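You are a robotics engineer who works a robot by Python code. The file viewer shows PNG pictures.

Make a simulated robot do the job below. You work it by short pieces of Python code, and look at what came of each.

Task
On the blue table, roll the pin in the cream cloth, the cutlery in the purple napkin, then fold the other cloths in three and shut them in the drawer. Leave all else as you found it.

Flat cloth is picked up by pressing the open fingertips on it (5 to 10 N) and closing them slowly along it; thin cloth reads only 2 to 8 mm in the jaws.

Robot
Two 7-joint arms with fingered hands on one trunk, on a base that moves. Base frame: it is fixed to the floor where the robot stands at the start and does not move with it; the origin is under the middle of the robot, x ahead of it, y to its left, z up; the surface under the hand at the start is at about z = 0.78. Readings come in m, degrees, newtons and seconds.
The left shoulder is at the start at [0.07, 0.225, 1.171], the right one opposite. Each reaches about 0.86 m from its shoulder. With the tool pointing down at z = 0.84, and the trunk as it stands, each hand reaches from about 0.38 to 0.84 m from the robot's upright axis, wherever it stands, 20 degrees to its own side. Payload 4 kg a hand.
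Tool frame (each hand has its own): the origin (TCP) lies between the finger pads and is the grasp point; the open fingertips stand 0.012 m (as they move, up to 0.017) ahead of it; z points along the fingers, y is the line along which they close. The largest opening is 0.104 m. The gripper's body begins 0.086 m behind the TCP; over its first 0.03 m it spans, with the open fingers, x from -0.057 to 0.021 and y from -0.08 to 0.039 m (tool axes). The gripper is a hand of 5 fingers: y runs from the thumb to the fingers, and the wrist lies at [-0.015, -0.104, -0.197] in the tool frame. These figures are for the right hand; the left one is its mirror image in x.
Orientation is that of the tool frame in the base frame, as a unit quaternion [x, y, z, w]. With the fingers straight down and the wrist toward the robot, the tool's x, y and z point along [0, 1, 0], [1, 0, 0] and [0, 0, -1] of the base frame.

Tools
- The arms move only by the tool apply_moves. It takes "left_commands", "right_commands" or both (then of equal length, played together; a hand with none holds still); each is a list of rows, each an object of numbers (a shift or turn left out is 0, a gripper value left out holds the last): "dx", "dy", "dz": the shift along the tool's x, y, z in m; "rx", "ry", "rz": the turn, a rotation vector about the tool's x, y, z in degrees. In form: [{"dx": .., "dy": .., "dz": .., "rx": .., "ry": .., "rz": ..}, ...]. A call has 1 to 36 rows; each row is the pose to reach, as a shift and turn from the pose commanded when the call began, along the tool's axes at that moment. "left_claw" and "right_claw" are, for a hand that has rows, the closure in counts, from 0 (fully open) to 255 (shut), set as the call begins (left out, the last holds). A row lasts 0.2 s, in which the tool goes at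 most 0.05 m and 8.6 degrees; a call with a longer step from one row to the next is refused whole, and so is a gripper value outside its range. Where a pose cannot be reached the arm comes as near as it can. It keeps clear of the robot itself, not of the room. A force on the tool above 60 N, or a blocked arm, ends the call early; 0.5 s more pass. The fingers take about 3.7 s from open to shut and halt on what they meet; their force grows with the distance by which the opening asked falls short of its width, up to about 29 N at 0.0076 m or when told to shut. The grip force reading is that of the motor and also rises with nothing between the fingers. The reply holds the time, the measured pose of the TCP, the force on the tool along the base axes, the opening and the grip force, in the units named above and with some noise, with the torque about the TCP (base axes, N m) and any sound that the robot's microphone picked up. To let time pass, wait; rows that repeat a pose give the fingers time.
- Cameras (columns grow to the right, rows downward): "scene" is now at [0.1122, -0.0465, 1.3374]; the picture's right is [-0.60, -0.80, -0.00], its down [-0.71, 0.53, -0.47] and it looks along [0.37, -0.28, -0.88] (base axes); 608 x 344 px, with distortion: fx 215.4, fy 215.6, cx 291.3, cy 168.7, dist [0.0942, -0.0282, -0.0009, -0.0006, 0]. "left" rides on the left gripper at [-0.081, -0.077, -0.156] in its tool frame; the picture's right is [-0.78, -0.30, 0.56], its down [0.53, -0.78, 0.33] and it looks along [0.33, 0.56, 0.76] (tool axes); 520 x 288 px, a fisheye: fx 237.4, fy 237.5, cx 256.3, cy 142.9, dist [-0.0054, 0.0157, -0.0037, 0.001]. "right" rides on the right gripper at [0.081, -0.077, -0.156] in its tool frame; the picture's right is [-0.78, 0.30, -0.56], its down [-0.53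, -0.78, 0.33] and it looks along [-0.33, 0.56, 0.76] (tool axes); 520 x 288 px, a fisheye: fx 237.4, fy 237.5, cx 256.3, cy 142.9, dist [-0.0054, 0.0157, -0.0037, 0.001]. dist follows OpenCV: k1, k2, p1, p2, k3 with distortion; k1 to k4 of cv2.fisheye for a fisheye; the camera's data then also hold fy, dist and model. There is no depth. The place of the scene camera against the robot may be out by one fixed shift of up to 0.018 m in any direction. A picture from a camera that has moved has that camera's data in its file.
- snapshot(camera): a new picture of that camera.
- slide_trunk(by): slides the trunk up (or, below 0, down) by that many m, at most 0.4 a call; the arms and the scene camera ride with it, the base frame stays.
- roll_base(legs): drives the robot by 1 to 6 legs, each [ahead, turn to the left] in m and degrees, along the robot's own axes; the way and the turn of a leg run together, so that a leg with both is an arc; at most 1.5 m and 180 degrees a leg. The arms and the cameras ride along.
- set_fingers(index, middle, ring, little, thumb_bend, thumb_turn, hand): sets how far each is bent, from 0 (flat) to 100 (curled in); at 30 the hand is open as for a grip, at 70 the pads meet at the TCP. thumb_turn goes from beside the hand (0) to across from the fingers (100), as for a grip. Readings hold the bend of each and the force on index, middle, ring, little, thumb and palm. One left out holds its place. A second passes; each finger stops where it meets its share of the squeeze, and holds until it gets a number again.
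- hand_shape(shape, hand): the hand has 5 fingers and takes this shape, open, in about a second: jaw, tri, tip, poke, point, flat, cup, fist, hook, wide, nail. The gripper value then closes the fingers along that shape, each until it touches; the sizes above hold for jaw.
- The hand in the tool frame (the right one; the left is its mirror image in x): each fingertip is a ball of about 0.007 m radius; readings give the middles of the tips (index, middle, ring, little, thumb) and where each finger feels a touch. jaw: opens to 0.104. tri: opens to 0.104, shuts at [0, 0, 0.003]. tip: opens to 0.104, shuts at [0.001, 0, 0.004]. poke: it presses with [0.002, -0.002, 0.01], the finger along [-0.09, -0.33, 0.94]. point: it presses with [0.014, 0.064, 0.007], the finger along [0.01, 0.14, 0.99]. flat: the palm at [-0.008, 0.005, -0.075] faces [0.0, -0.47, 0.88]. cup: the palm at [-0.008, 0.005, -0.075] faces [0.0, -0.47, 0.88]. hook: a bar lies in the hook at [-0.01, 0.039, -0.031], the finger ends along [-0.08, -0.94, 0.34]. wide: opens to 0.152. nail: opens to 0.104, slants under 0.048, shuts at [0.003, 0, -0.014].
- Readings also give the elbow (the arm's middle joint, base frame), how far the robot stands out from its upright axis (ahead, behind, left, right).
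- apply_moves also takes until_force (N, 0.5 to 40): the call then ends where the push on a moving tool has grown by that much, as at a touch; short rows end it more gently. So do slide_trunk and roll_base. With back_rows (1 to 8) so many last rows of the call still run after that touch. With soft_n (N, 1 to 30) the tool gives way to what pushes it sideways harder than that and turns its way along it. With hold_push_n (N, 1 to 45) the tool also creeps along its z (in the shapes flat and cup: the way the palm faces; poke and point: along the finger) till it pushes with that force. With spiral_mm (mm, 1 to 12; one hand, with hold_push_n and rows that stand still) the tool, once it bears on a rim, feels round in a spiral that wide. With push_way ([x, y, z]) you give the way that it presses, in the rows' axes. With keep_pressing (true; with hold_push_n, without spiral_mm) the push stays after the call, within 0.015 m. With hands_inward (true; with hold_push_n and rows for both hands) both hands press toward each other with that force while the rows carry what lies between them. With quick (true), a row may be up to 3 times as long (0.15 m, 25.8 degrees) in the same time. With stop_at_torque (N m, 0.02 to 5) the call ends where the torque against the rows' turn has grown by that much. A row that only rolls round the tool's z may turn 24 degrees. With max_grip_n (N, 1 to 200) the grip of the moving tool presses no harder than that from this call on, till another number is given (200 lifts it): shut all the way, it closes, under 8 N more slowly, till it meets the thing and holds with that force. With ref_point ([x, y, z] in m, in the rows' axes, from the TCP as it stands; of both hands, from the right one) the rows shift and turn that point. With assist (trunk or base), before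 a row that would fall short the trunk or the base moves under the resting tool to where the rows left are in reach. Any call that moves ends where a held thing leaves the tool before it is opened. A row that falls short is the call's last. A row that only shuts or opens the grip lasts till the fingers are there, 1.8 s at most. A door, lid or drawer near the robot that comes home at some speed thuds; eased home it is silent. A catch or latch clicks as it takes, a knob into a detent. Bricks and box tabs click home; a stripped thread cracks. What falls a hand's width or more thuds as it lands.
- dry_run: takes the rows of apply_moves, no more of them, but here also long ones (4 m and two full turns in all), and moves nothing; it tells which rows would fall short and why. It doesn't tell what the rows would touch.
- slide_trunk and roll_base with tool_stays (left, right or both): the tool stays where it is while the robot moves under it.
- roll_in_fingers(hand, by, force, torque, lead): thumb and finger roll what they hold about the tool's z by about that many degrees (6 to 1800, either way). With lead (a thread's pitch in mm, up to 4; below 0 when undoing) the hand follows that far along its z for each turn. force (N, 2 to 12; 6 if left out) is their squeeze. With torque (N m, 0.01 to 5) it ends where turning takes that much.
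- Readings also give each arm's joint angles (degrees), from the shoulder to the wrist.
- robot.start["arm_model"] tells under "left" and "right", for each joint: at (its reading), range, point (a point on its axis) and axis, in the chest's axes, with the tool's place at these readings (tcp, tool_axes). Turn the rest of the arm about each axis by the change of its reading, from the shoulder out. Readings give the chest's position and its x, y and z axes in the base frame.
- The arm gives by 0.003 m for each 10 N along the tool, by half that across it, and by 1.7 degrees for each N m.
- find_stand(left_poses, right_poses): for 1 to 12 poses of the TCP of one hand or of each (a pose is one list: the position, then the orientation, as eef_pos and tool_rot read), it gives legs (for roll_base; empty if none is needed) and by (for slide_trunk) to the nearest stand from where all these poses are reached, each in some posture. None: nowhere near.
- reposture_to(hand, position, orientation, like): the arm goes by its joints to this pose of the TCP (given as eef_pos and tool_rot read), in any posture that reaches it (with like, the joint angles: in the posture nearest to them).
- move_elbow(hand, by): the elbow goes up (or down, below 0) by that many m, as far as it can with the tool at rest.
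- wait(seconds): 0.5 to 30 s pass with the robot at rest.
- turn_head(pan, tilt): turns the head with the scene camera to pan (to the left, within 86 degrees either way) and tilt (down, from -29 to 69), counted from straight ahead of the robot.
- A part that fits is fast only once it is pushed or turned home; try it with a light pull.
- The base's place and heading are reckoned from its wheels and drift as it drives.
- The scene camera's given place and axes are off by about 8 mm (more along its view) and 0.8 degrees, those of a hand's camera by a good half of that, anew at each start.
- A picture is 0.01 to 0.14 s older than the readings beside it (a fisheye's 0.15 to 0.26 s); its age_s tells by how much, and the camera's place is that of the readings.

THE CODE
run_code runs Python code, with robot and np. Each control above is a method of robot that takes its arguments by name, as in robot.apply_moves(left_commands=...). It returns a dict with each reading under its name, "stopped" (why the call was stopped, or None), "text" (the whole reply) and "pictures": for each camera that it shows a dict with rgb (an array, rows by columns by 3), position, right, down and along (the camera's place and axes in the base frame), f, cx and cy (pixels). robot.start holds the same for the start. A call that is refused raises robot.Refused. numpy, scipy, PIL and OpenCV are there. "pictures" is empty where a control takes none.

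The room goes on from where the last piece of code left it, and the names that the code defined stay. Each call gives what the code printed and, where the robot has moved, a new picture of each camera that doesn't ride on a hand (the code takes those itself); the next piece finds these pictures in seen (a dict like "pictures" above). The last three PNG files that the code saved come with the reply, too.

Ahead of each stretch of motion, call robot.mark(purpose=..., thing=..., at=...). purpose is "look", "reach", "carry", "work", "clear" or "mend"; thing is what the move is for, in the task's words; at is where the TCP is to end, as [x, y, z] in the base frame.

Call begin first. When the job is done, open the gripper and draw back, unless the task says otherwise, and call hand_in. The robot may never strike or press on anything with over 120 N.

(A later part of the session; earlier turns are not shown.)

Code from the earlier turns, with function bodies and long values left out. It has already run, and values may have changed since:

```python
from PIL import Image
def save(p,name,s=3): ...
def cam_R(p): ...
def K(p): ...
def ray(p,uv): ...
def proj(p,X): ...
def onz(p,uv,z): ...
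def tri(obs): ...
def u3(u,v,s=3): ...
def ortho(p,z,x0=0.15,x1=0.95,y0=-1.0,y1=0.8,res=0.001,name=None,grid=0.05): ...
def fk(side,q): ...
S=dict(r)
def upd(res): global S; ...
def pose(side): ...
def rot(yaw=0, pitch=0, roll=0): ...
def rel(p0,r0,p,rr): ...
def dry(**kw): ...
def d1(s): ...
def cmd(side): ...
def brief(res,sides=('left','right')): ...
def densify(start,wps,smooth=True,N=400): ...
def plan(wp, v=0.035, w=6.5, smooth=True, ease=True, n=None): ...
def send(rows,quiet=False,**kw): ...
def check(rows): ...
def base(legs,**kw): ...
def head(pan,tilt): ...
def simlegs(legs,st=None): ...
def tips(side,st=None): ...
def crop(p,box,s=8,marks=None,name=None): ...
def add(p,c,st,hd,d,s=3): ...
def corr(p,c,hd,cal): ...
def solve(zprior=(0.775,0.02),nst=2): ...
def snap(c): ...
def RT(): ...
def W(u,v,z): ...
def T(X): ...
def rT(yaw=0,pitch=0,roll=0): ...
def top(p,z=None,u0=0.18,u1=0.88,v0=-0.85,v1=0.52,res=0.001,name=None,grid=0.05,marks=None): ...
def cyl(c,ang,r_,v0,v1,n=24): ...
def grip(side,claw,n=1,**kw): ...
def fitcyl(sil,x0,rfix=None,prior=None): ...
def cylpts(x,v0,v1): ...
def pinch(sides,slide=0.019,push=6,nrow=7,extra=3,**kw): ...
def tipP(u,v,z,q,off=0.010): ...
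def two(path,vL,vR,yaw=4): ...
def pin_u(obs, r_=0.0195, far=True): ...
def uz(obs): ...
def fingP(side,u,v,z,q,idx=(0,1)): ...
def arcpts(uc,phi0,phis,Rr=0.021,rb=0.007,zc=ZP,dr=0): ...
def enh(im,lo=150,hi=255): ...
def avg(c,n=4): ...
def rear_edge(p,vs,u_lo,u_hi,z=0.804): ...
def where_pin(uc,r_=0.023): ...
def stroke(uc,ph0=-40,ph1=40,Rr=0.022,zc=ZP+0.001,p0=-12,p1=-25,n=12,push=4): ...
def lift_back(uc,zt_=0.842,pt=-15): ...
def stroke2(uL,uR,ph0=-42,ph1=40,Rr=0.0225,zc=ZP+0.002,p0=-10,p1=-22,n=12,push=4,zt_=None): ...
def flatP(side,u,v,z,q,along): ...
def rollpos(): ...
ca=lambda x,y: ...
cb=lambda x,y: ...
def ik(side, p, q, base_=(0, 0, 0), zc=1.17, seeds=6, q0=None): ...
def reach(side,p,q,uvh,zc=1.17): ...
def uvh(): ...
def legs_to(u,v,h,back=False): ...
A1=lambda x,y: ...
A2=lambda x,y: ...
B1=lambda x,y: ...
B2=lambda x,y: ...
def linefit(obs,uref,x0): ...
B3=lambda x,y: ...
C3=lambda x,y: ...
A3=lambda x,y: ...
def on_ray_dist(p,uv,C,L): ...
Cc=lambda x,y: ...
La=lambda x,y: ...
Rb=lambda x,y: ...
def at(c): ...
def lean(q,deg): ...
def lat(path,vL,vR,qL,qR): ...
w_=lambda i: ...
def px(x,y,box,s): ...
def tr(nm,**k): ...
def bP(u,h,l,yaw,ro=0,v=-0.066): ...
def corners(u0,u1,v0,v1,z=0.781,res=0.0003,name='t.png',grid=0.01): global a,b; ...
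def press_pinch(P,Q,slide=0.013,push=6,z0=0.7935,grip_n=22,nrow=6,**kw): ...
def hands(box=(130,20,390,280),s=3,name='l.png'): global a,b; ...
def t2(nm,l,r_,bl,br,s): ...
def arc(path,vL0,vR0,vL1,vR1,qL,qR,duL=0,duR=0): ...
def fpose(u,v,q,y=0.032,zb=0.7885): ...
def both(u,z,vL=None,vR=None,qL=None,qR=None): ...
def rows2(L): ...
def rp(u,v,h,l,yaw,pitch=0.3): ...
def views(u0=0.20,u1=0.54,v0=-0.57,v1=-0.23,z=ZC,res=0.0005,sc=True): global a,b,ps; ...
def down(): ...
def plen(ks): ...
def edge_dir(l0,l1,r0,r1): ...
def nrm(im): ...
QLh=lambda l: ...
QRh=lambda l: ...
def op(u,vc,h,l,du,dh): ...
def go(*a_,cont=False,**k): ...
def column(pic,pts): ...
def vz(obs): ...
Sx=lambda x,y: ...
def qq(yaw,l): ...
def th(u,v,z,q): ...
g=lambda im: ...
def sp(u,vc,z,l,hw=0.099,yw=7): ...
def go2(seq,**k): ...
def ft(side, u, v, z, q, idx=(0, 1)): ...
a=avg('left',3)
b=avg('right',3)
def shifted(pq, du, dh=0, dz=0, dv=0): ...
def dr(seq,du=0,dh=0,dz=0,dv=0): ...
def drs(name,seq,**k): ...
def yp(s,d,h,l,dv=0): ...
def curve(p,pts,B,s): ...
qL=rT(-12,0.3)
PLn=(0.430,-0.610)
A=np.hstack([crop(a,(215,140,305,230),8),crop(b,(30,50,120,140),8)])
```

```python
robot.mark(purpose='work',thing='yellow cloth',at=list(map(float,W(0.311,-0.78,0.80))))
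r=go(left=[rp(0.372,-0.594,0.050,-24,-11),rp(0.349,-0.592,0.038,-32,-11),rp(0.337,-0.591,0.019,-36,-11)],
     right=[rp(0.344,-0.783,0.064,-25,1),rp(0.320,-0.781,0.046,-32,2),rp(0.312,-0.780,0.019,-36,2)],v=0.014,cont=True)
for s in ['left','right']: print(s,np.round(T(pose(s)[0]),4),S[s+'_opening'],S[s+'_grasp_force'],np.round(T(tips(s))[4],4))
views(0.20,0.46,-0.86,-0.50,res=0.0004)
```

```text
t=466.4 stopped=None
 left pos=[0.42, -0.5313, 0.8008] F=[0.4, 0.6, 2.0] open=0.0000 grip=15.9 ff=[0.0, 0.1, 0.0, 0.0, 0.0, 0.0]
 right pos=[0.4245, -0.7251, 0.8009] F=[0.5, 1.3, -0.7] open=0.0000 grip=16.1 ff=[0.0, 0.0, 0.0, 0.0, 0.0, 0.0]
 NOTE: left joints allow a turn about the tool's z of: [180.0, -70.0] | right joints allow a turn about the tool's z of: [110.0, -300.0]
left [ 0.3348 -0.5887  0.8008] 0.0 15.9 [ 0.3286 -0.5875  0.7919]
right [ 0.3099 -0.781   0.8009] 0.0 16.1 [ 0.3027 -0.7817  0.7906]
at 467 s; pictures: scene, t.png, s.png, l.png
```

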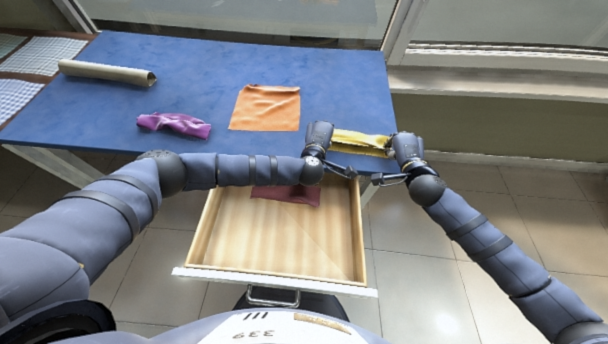

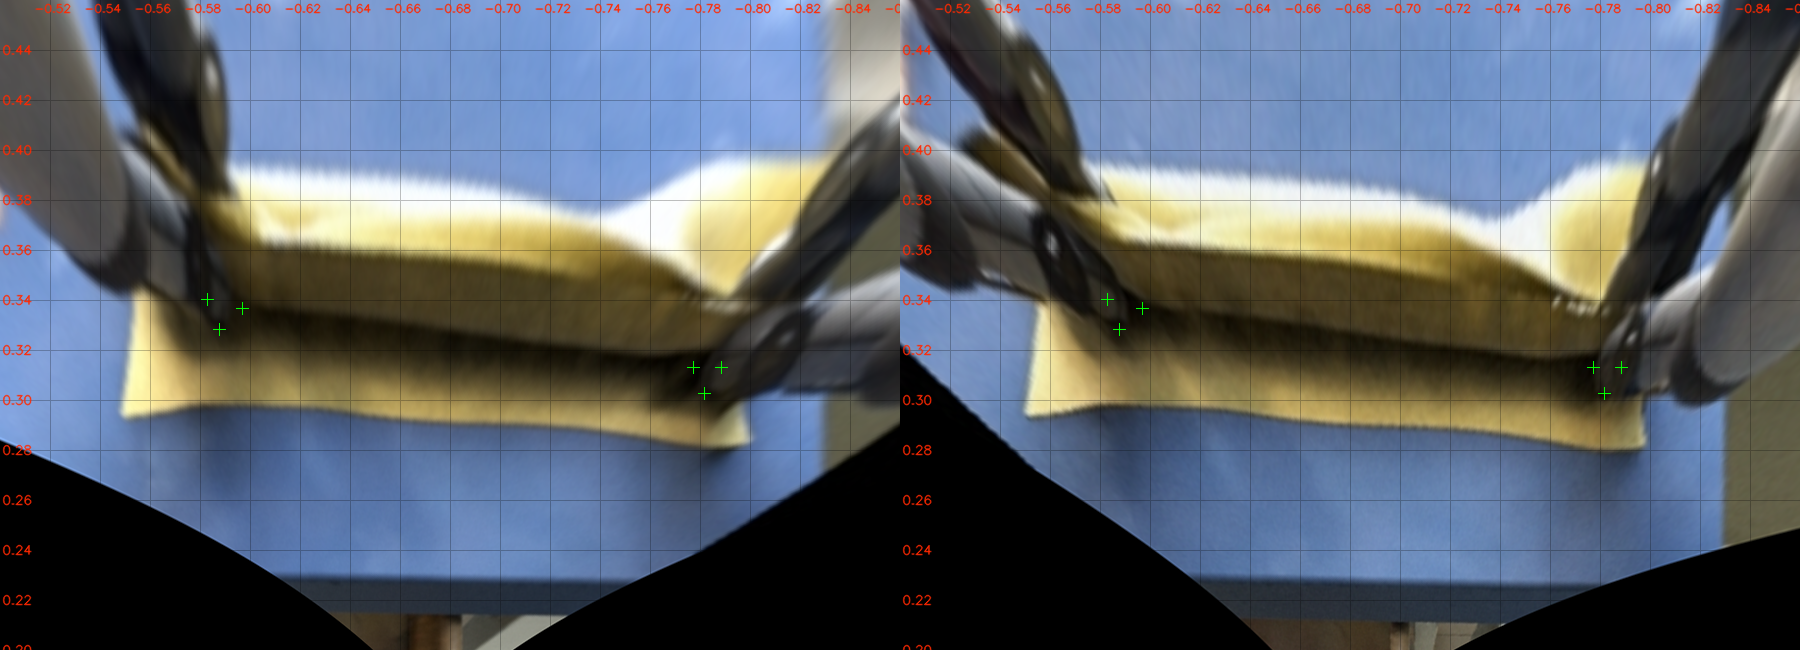

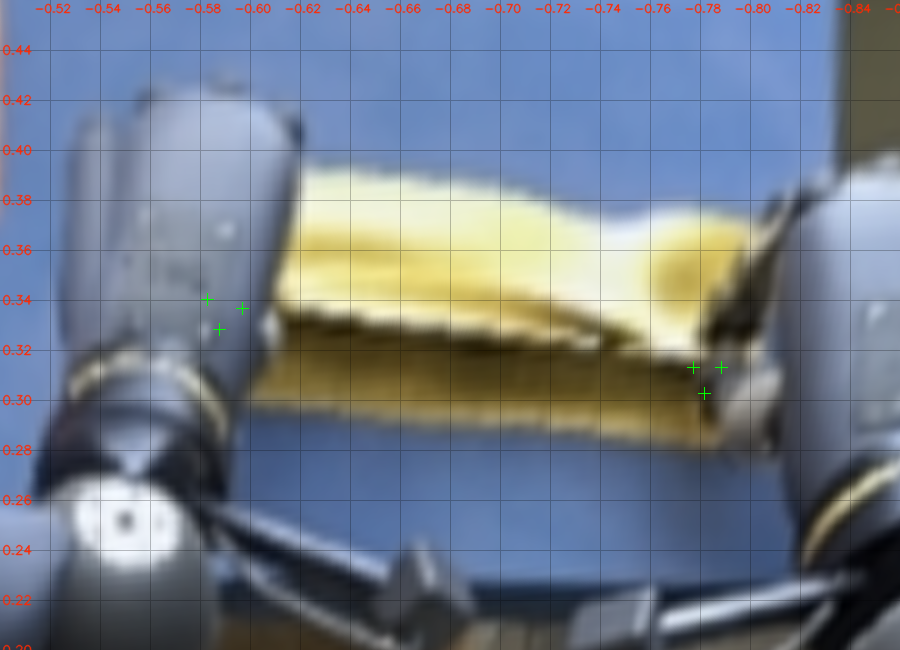

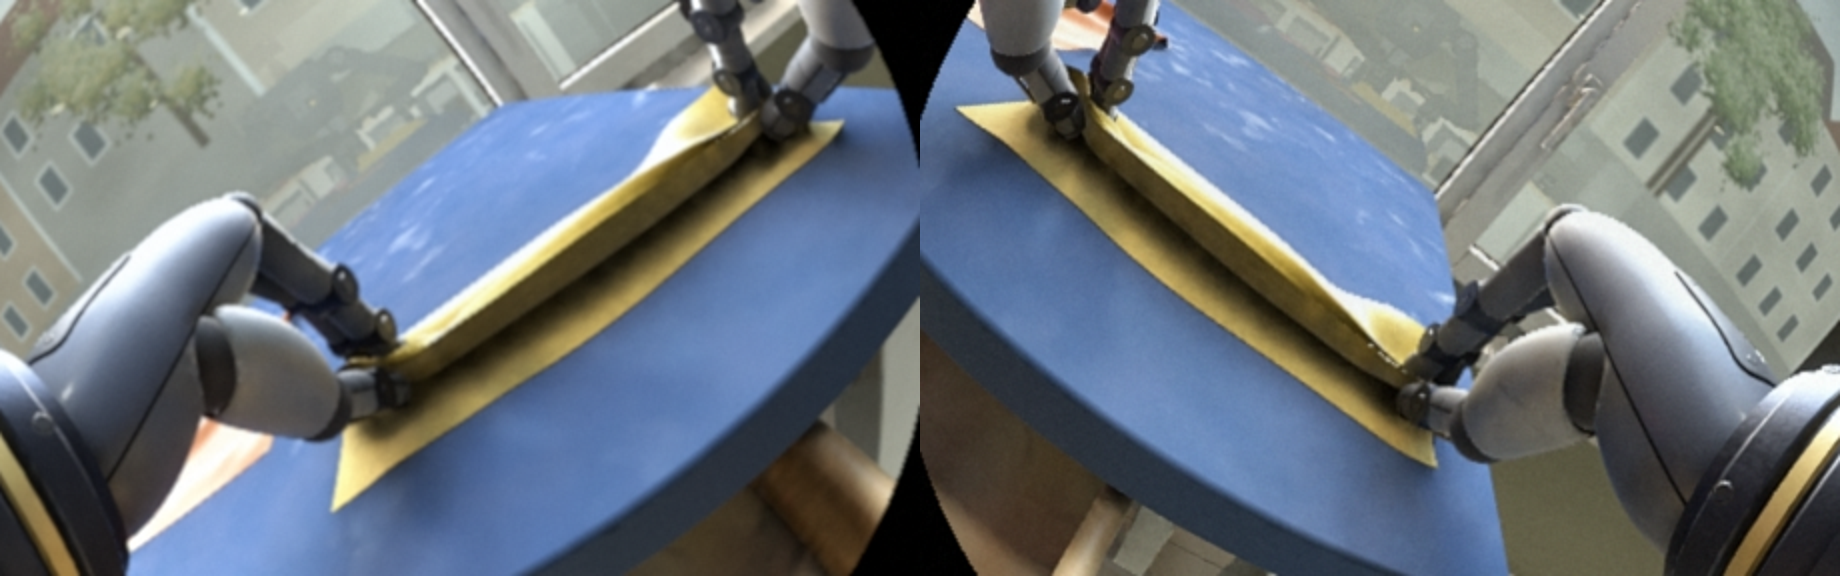

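```python
print(T(S['left_elbow']),T(S['right_elbow']))
hh=0.0165
l0=rp(0.337,-0.591,hh,-36,-11); r0=rp(0.312,-0.780,hh+0.001,-36,2)
l1=rp(0.252,-0.582,hh,-36,-7); r1=rp(0.247,-0.7725,hh+0.001,-36,6)
rows=plan({'left':[l0,l1],'right':[r0,r1]},v=0.012); print(check(rows)[:300])
robot.mark(purpose='carry',thing='yellow cloth',at=list(map(float,r1[0])))
r=send({'left':[l0]*3,'right':[r0]*3},hold_push_n=3.5,push_way=down())
for s in ['left','right']: print(s,np.round(T(pose(s)[0]),4),S[s+'_opening'],S[s+'_grasp_force'],np.round(T(tips(s))[4],4))
```

```text
[ 0.0626 -0.2453  0.977 ] [-0.1544 -0.9627  0.93  ]
every row is in reach
left fingertips at the last pose, as now bent (base frame): [[0.339, -0.544, 0.797], [0.339, -0.529, 0.796], [0.292, -0.512, 0.85], [0.288, -0.5, 0.853], [0.329, -0.536, 0.79]]
right fingertips at the last pose, as now bent (base frame): [[0.362, -0.723, 0.798], [0.364, -0.734,
t=467.4 stopped=None
 left pos=[0.42, -0.5316, 0.7991] F=[0.1, 1.1, 2.6] open=0.0000 grip=16.4 ff=[0.0, 0.1, 0.1, 0.0, 0.1, 0.0]
 right pos=[0.4241, -0.7252, 0.7995] F=[0.1, 0.8, 3.6] open=0.0000 grip=15.9 ff=[0.0, 0.0, 0.1, 0.0, 0.5, 0.0]
 NOTE: left joints allow a turn about the tool's z of: [180.0, -70.0] | right joints allow a turn about the tool's z of: [100.0, -300.0]
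left [ 0.3348 -0.589   0.7991] 0.0 16.4 [ 0.3285 -0.5878  0.7902]
right [ 0.3095 -0.781   0.7995] 0.0 15.9 [ 0.3023 -0.7818  0.7892]
at 467 s; pictures: scene
```

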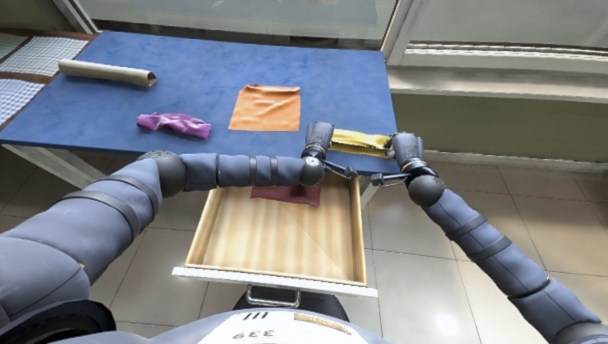

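```python
pL,qL_=cmd('left'); pR,qR_=cmd('right')
l1=(np.r_[l1[0][:2],pL[2]],l1[1]); r1=(np.r_[r1[0][:2],pR[2]],r1[1])
l1=(l1[0]+RT().apply([-0.001,0.001,0]),l1[1]); r1=(r1[0]+RT().apply([-0.001,-0.001,0]),r1[1])
print(T(l1[0]),T(r1[0]),np.linalg.norm(l1[0]-r1[0]),np.linalg.norm(pL-pR))
r=go(left=[l1],right=[r1],v=0.010,cont=True,hold_push_n=3.5,push_way=down())
for s in ['left','right']: print(s,np.round(T(pose(s)[0]),4),S[s+'_opening'],S[s+'_grasp_force'],np.round(T(tips(s))[4],4))
views(0.16,0.40,-0.86,-0.50,res=0.0004)
```

```text
[ 0.2486 -0.5807  0.7991] [ 0.2436 -0.7737  0.7986] 0.19310157597710084 0.19372386316918935
t=470.1 stopped=None
 left pos=[0.334, -0.5368, 0.7987] F=[1.1, 0.9, 5.7] open=0.0000 grip=16.5 ff=[0.1, 0.0, 0.0, 0.0, 2.1, 0.1]
 right pos=[0.3581, -0.7279, 0.7995] F=[1.5, 2.0, 3.8] open=0.0000 grip=16.2 ff=[0.1, 0.1, 0.0, 0.1, 0.7, 0.0]
 NOTE: left joints allow a turn about the tool's z of: [120.0, -70.0] | right joints allow a turn about the tool's z of: [100.0, -290.0]
left [ 0.249  -0.5811  0.7987] 0.0 16.5 [ 0.2427 -0.5805  0.7897]
right [ 0.2439 -0.7737  0.7995] 0.0 16.2 [ 0.2369 -0.775   0.7891]
at 470 s; pictures: scene, t.png, s.png, l.png
```

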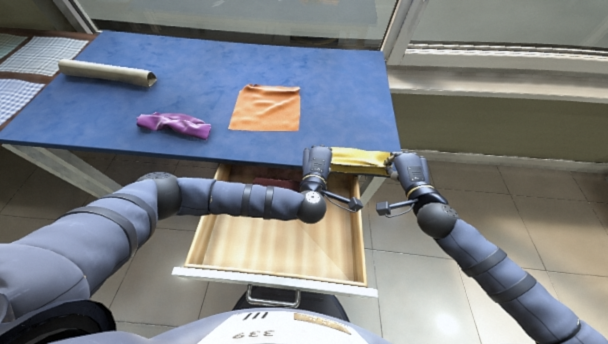

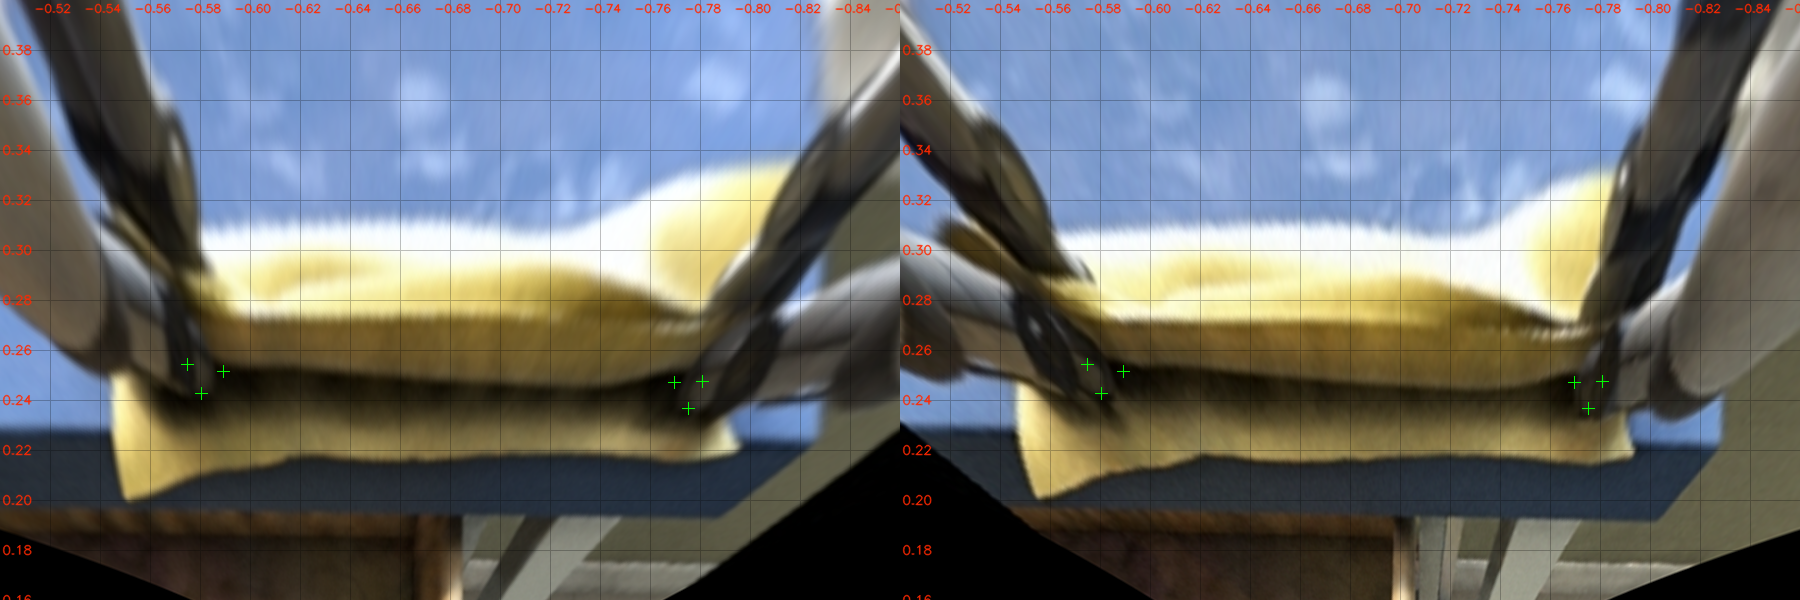

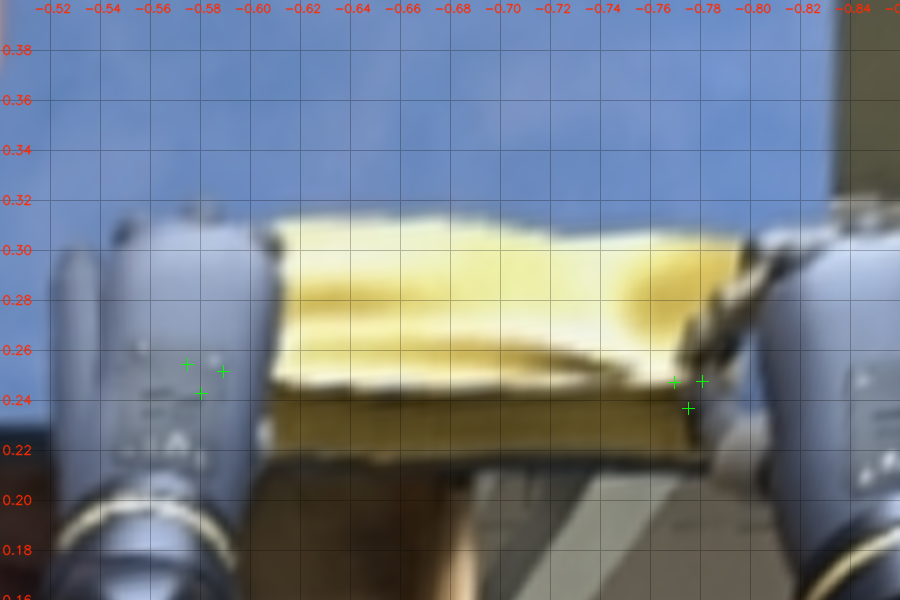

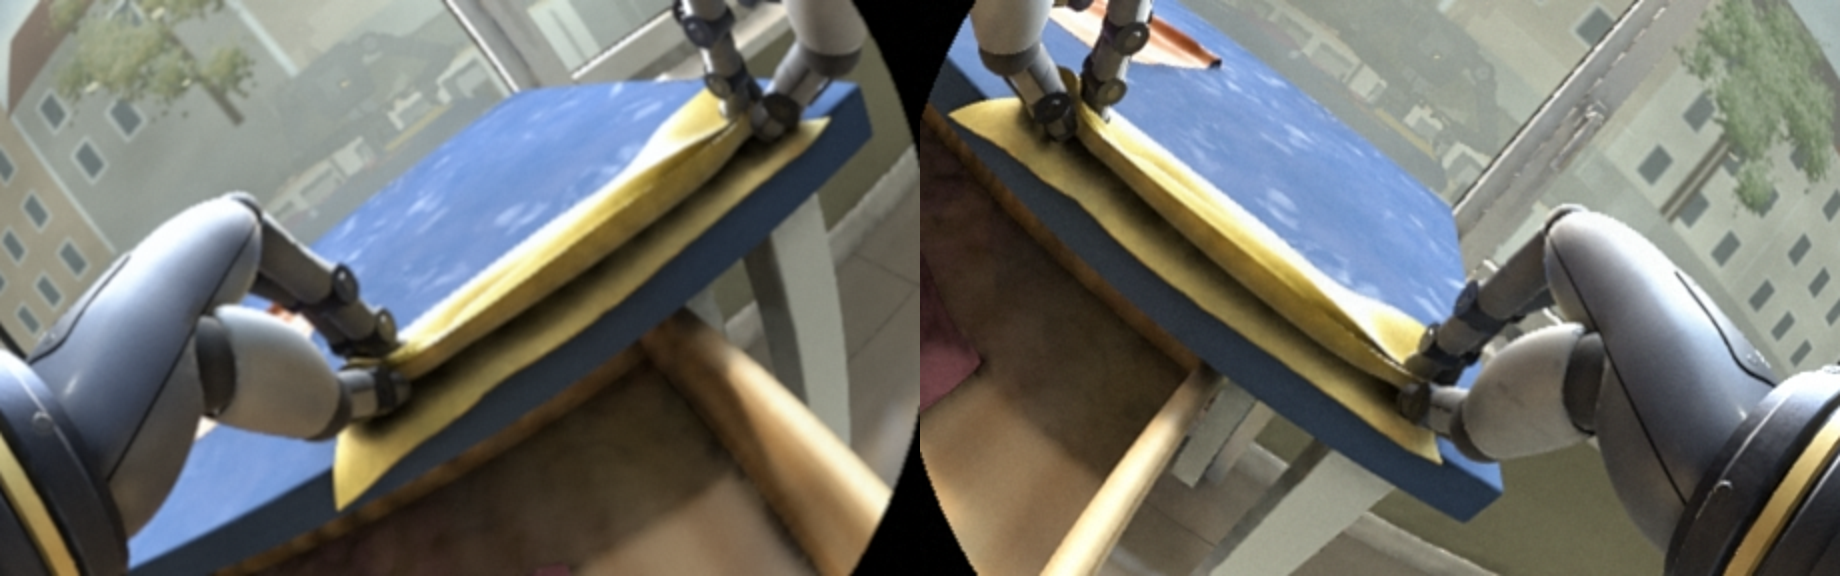

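```python
pL,qL_=cmd('left'); pR,qR_=cmd('right')
d=lambda du,dv=0,dz=0: RT().apply([du,dv,dz])
r=go(left=[(pL+d(-0.020,0,-0.0008),qL_)],right=[(pR+d(-0.021,0,-0.0012),qR_)],v=0.006,cont=True)
for s in ['left','right']: print(s,np.round(T(pose(s)[0]),4),S[s+'_opening'],S[s+'_grasp_force'],np.round(T(tips(s))[4],4))
views(0.16,0.40,-0.86,-0.50,res=0.0004)
```

```text
t=472.2 stopped=None
 left pos=[0.3141, -0.5399, 0.7974] F=[0.0, -0.5, 1.9] open=0.0000 grip=16.5 ff=[0.0, 0.0, 0.1, 0.0, 0.0, 0.1]
 right pos=[0.3364, -0.7309, 0.7957] F=[1.1, 0.8, -1.6] open=0.0000 grip=16.0 ff=[0.1, 0.0, 0.0, 0.0, 0.0, 0.0]
 NOTE: left joints allow a turn about the tool's z of: [120.0, -60.0] | right joints allow a turn about the tool's z of: [100.0, -290.0]
left [ 0.2288 -0.5812  0.7974] 0.0 16.5 [ 0.2226 -0.5805  0.7884]
right [ 0.222  -0.7734  0.7957] 0.0 16.0 [ 0.2149 -0.7747  0.7853]
at 472 s; pictures: scene, t.png, s.png, l.png
```

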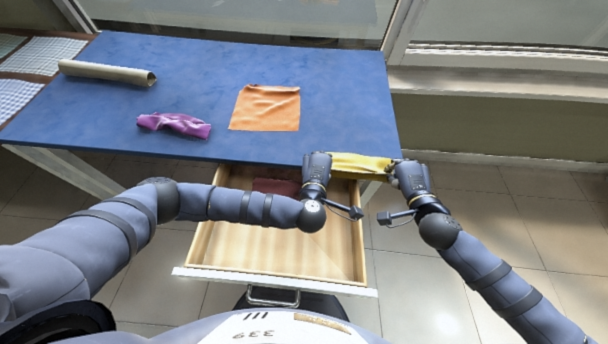

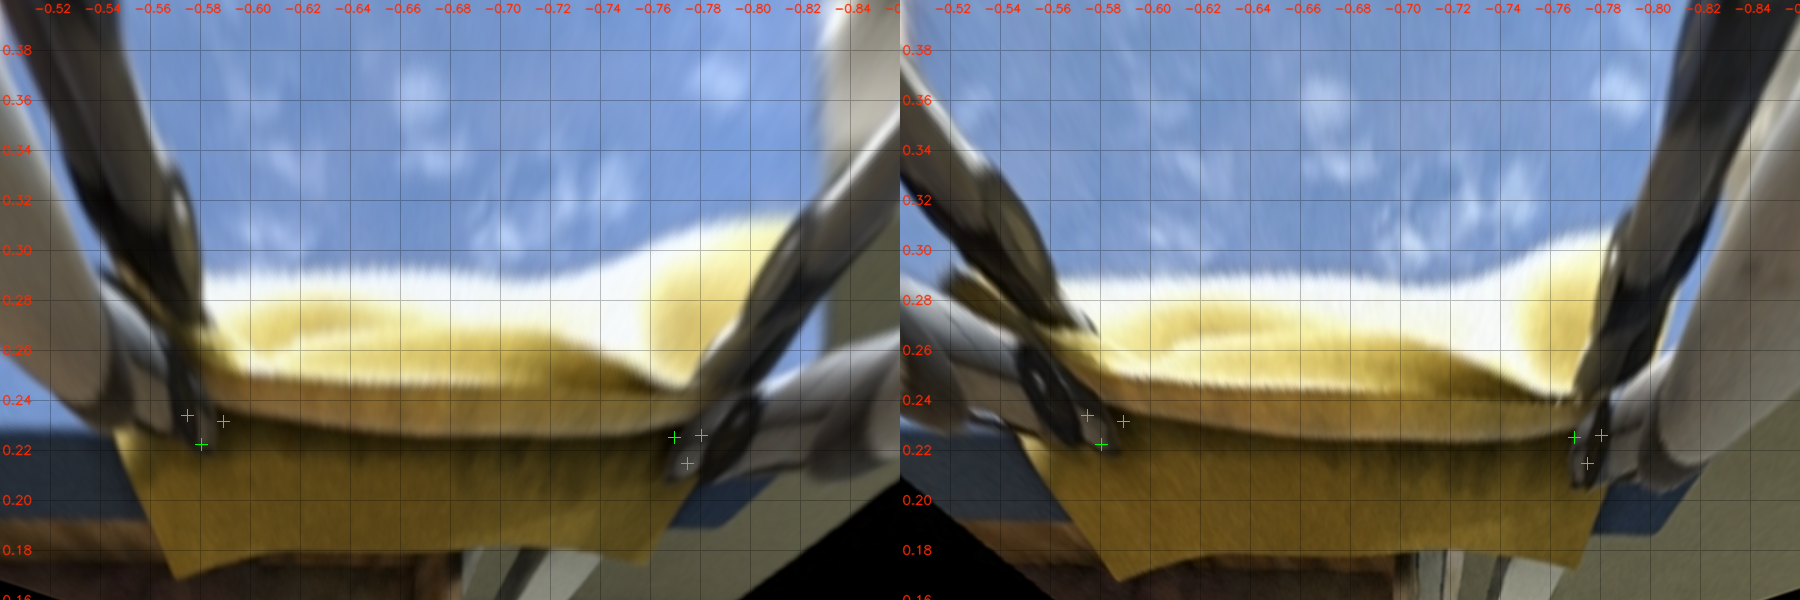

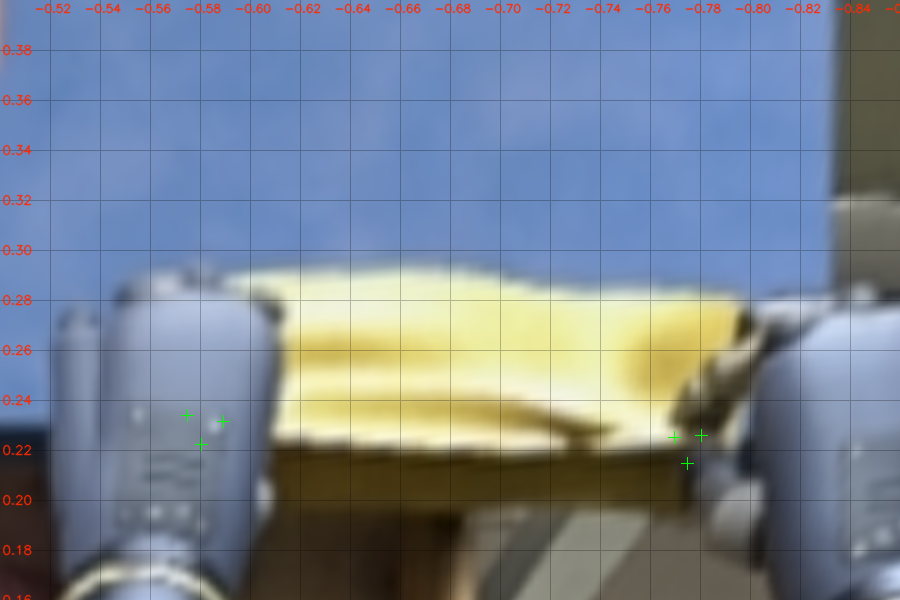

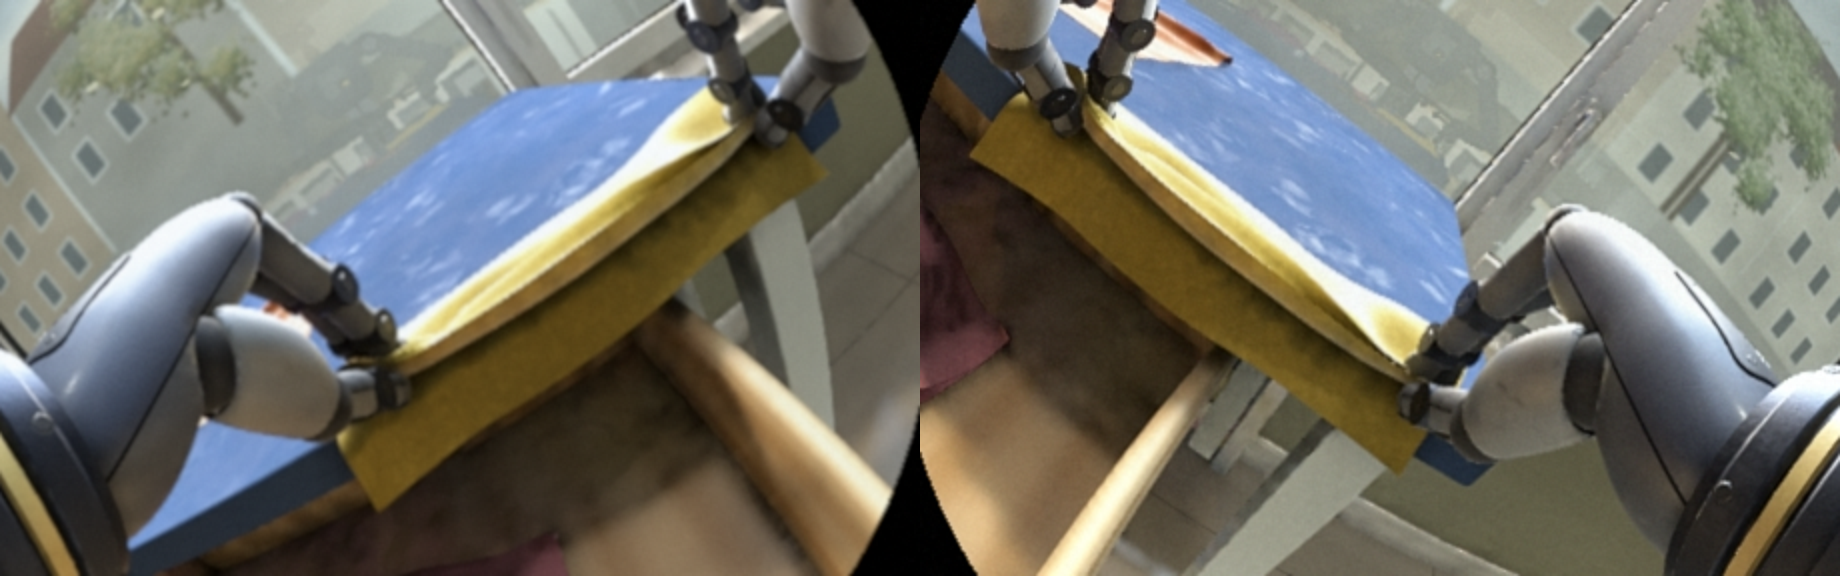

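```python
pl,pr=a,b; BL=(60,0,520,288);SL=2;BR=(0,0,460,288);SR=2
tr('hem L',l=(378,512),r=(970-920,156))
tr('hem R',l=(829,175),r=(1398-920,473))
tr('table corner low',l=(836,128),r=(1470-920,485))
tr('left edge at table edge',l=(339,436),r=(1010-920,98))
print(S['left_joint angles'],S['right_joint angles'],T(S['left_elbow']))
seq=[th(0.195,-0.574,0.786,qq(-7,-44)),th(0.180,-0.572,0.765,qq(-7,-50)),th(0.188,-0.572,0.728,qq(-7,-50)),th(0.224,-0.572,0.728,qq(-7,-50)),th(0.222,-0.572,0.773,qq(-7,-50))]
print(check(plan({'left':seq}))[:400])
```

```text
hem L [ 0.213  -0.5386  0.7432] [0.0003 0.0003]
hem R [ 0.2017 -0.7857  0.7584] [0.0003 0.0003]
table corner low [ 0.2413 -0.8429  0.7442] [0.0004 0.0004]
left edge at table edge [ 0.2138 -0.554   0.785 ] [0.0028 0.0028]
[44.0, 13.6, -94.4, 100.7, -30.8, -83.2, 93.5] [-12.0, 46.9, -23.1, 117.9, -32.2, -30.7, 73.0] [ 0.024  -0.2333  0.936 ]
every row is in reach
left fingertips at the last pose, as now bent (base frame): [[0.314, -0.539, 0.782], [0.315, -0.524, 0.782], [0.256, -0.508, 0.823], [0.251, -0.496, 0.825], [0.306, -0.531, 0.773]]
at 473 s; pictures: scene
```

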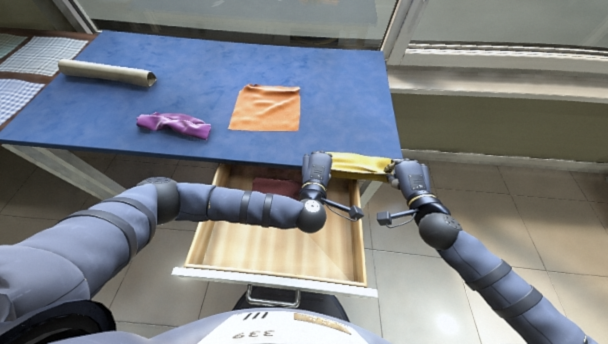

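```python
robot.mark(purpose='reach',thing='yellow cloth',at=list(map(float,th(0.222,-0.570,0.773,qq(-7,-50))[0])))
keepL=cmd('left')
r=upd(robot.set_fingers(index=8,middle=8,thumb_bend=68,thumb_turn=100,hand='left')); print(r['time_s'],r['stopped'],S['left_bend'])
r=go(left=[th(0.203,-0.578,0.787,qq(-7,-41)),th(0.183,-0.574,0.778,qq(-7,-47)),th(0.178,-0.571,0.752,qq(-7,-50)),th(0.190,-0.570,0.730,qq(-7,-50))],v=0.014,cont=True)
for s in ['left','right']: print(s,np.round(T(pose(s)[0]),4),S[s+'_opening'],S[s+'_grasp_force'],np.round(T(tips(s))[4],4))
views(0.16,0.40,-0.86,-0.50,res=0.0004)
```

```text
473.9 None [50.0, 50.0, 100.0, 100.0, 68.0, 100.0]
t=476.2 stopped=None
 left pos=[0.2708, -0.5358, 0.7435] F=[-14.1, 0.1, 8.1] open=0.0484 grip=0.0 ff=[0.0, 0.0, 0.0, 0.0, 0.0, 0.1]
 NOTE: left joints allow a turn about the tool's z of: [180.0, -70.0]
left [ 0.1866 -0.5706  0.7435] 0.0484 0.0 [ 0.1817 -0.5701  0.7337]
right [ 0.2206 -0.7731  0.7968] 0.0 15.8 [ 0.2136 -0.7744  0.7864]
at 476 s; pictures: scene, t.png, s.png, l.png
```

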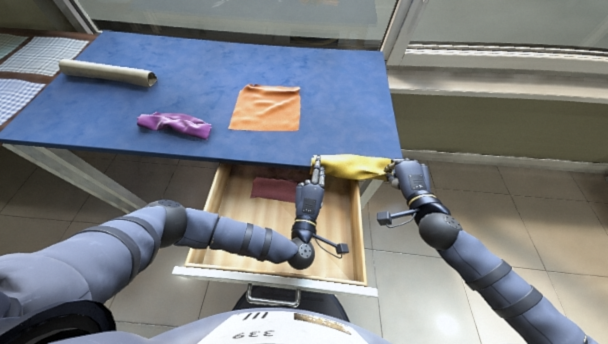

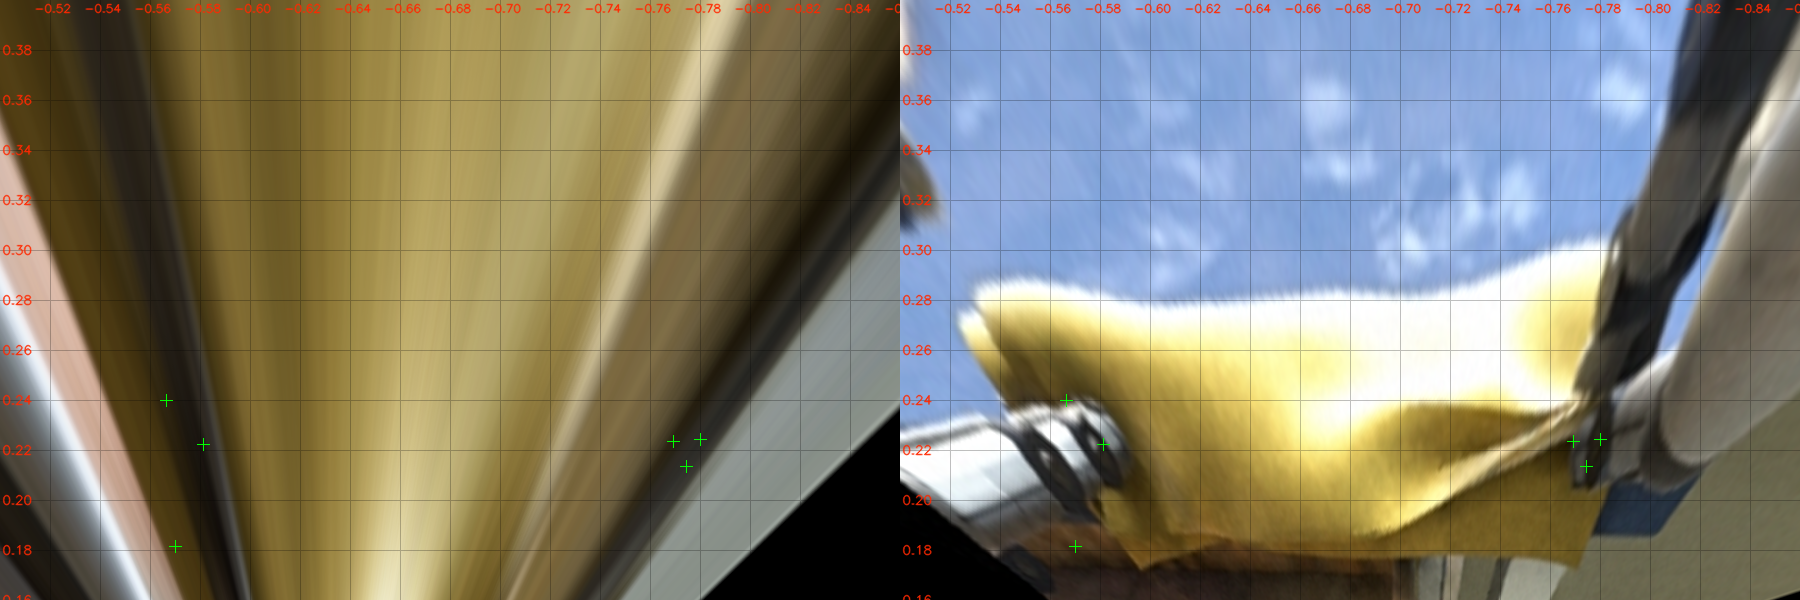

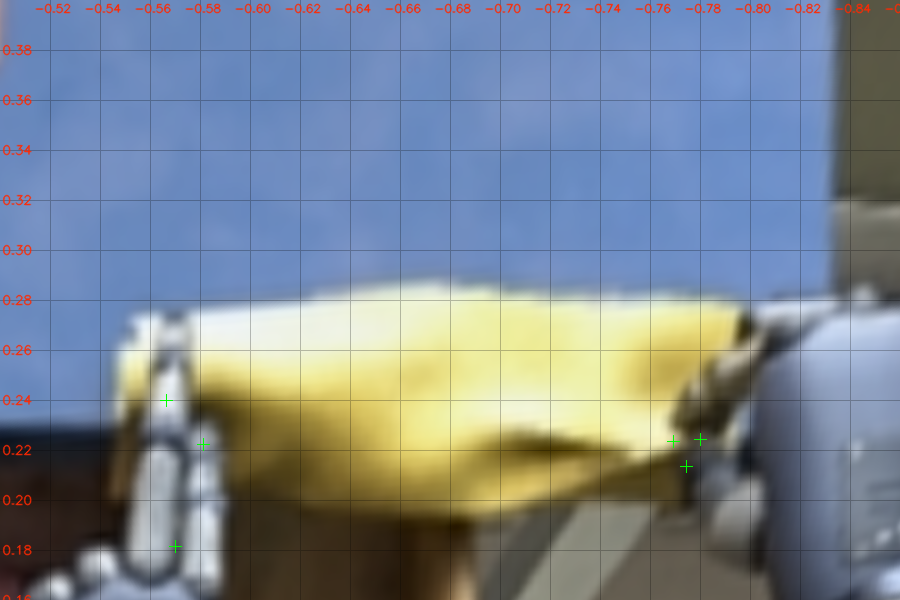

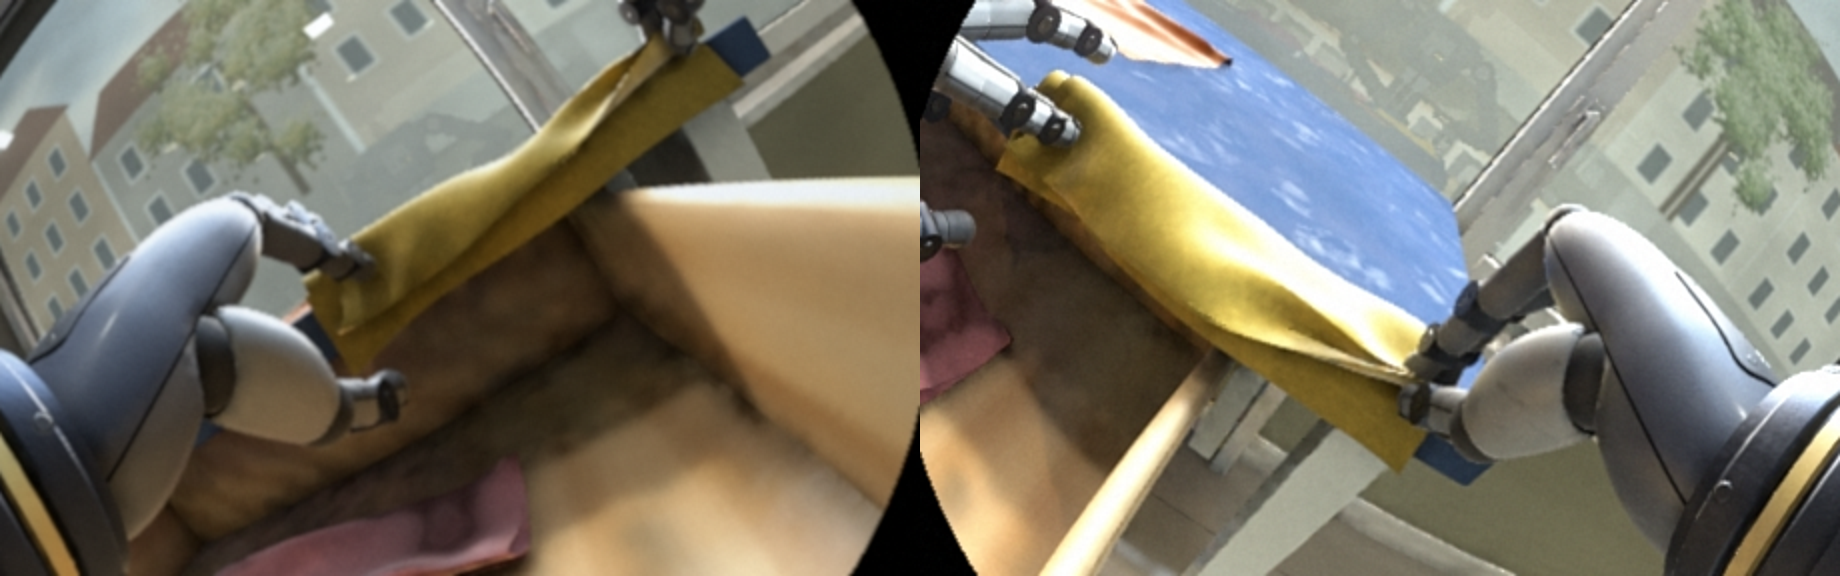

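```python
print(S['left_bend'],np.round(T(tips('left')),4),S['left_finger forces'])
robot.mark(purpose='mend',thing='yellow cloth',at=list(map(float,th(0.160,-0.570,0.738,qq(-7,-50))[0])))
pq=th(0.160,-0.570,0.738,qq(-7,-50))
r=send({'left':[pq]*6})
print(S['left_bend'],np.round(T(tips('left')),4))
views(0.16,0.40,-0.86,-0.50,res=0.0004)
```

```text
[34.0, 10.0, 100.0, 100.0, 69.0, 100.0] [[ 0.2225 -0.581   0.782 ]
 [ 0.2402 -0.5665  0.8207]
 [ 0.1365 -0.5382  0.7819]
 [ 0.1335 -0.5266  0.7846]
 [ 0.1817 -0.5701  0.7337]] [0.0, 0.0, 0.0, 0.0, 0.0, 0.1]
t=477.5 stopped=None
 left pos=[0.2485, -0.5387, 0.7483] F=[-0.4, -0.6, 1.5] open=0.0547 grip=0.1 ff=[0.1, 0.1, 0.0, 0.0, 0.0, 0.0]
 NOTE: left joints allow a turn about the tool's z of: [170.0, -80.0]
[29.0, 8.0, 100.0, 100.0, 68.0, 100.0] [[ 0.2041 -0.5829  0.7914]
 [ 0.2193 -0.5655  0.8272]
 [ 0.1147 -0.5383  0.788 ]
 [ 0.1117 -0.5268  0.7909]
 [ 0.16   -0.5697  0.7382]]
at 478 s; pictures: scene, t.png, s.png, l.png
```

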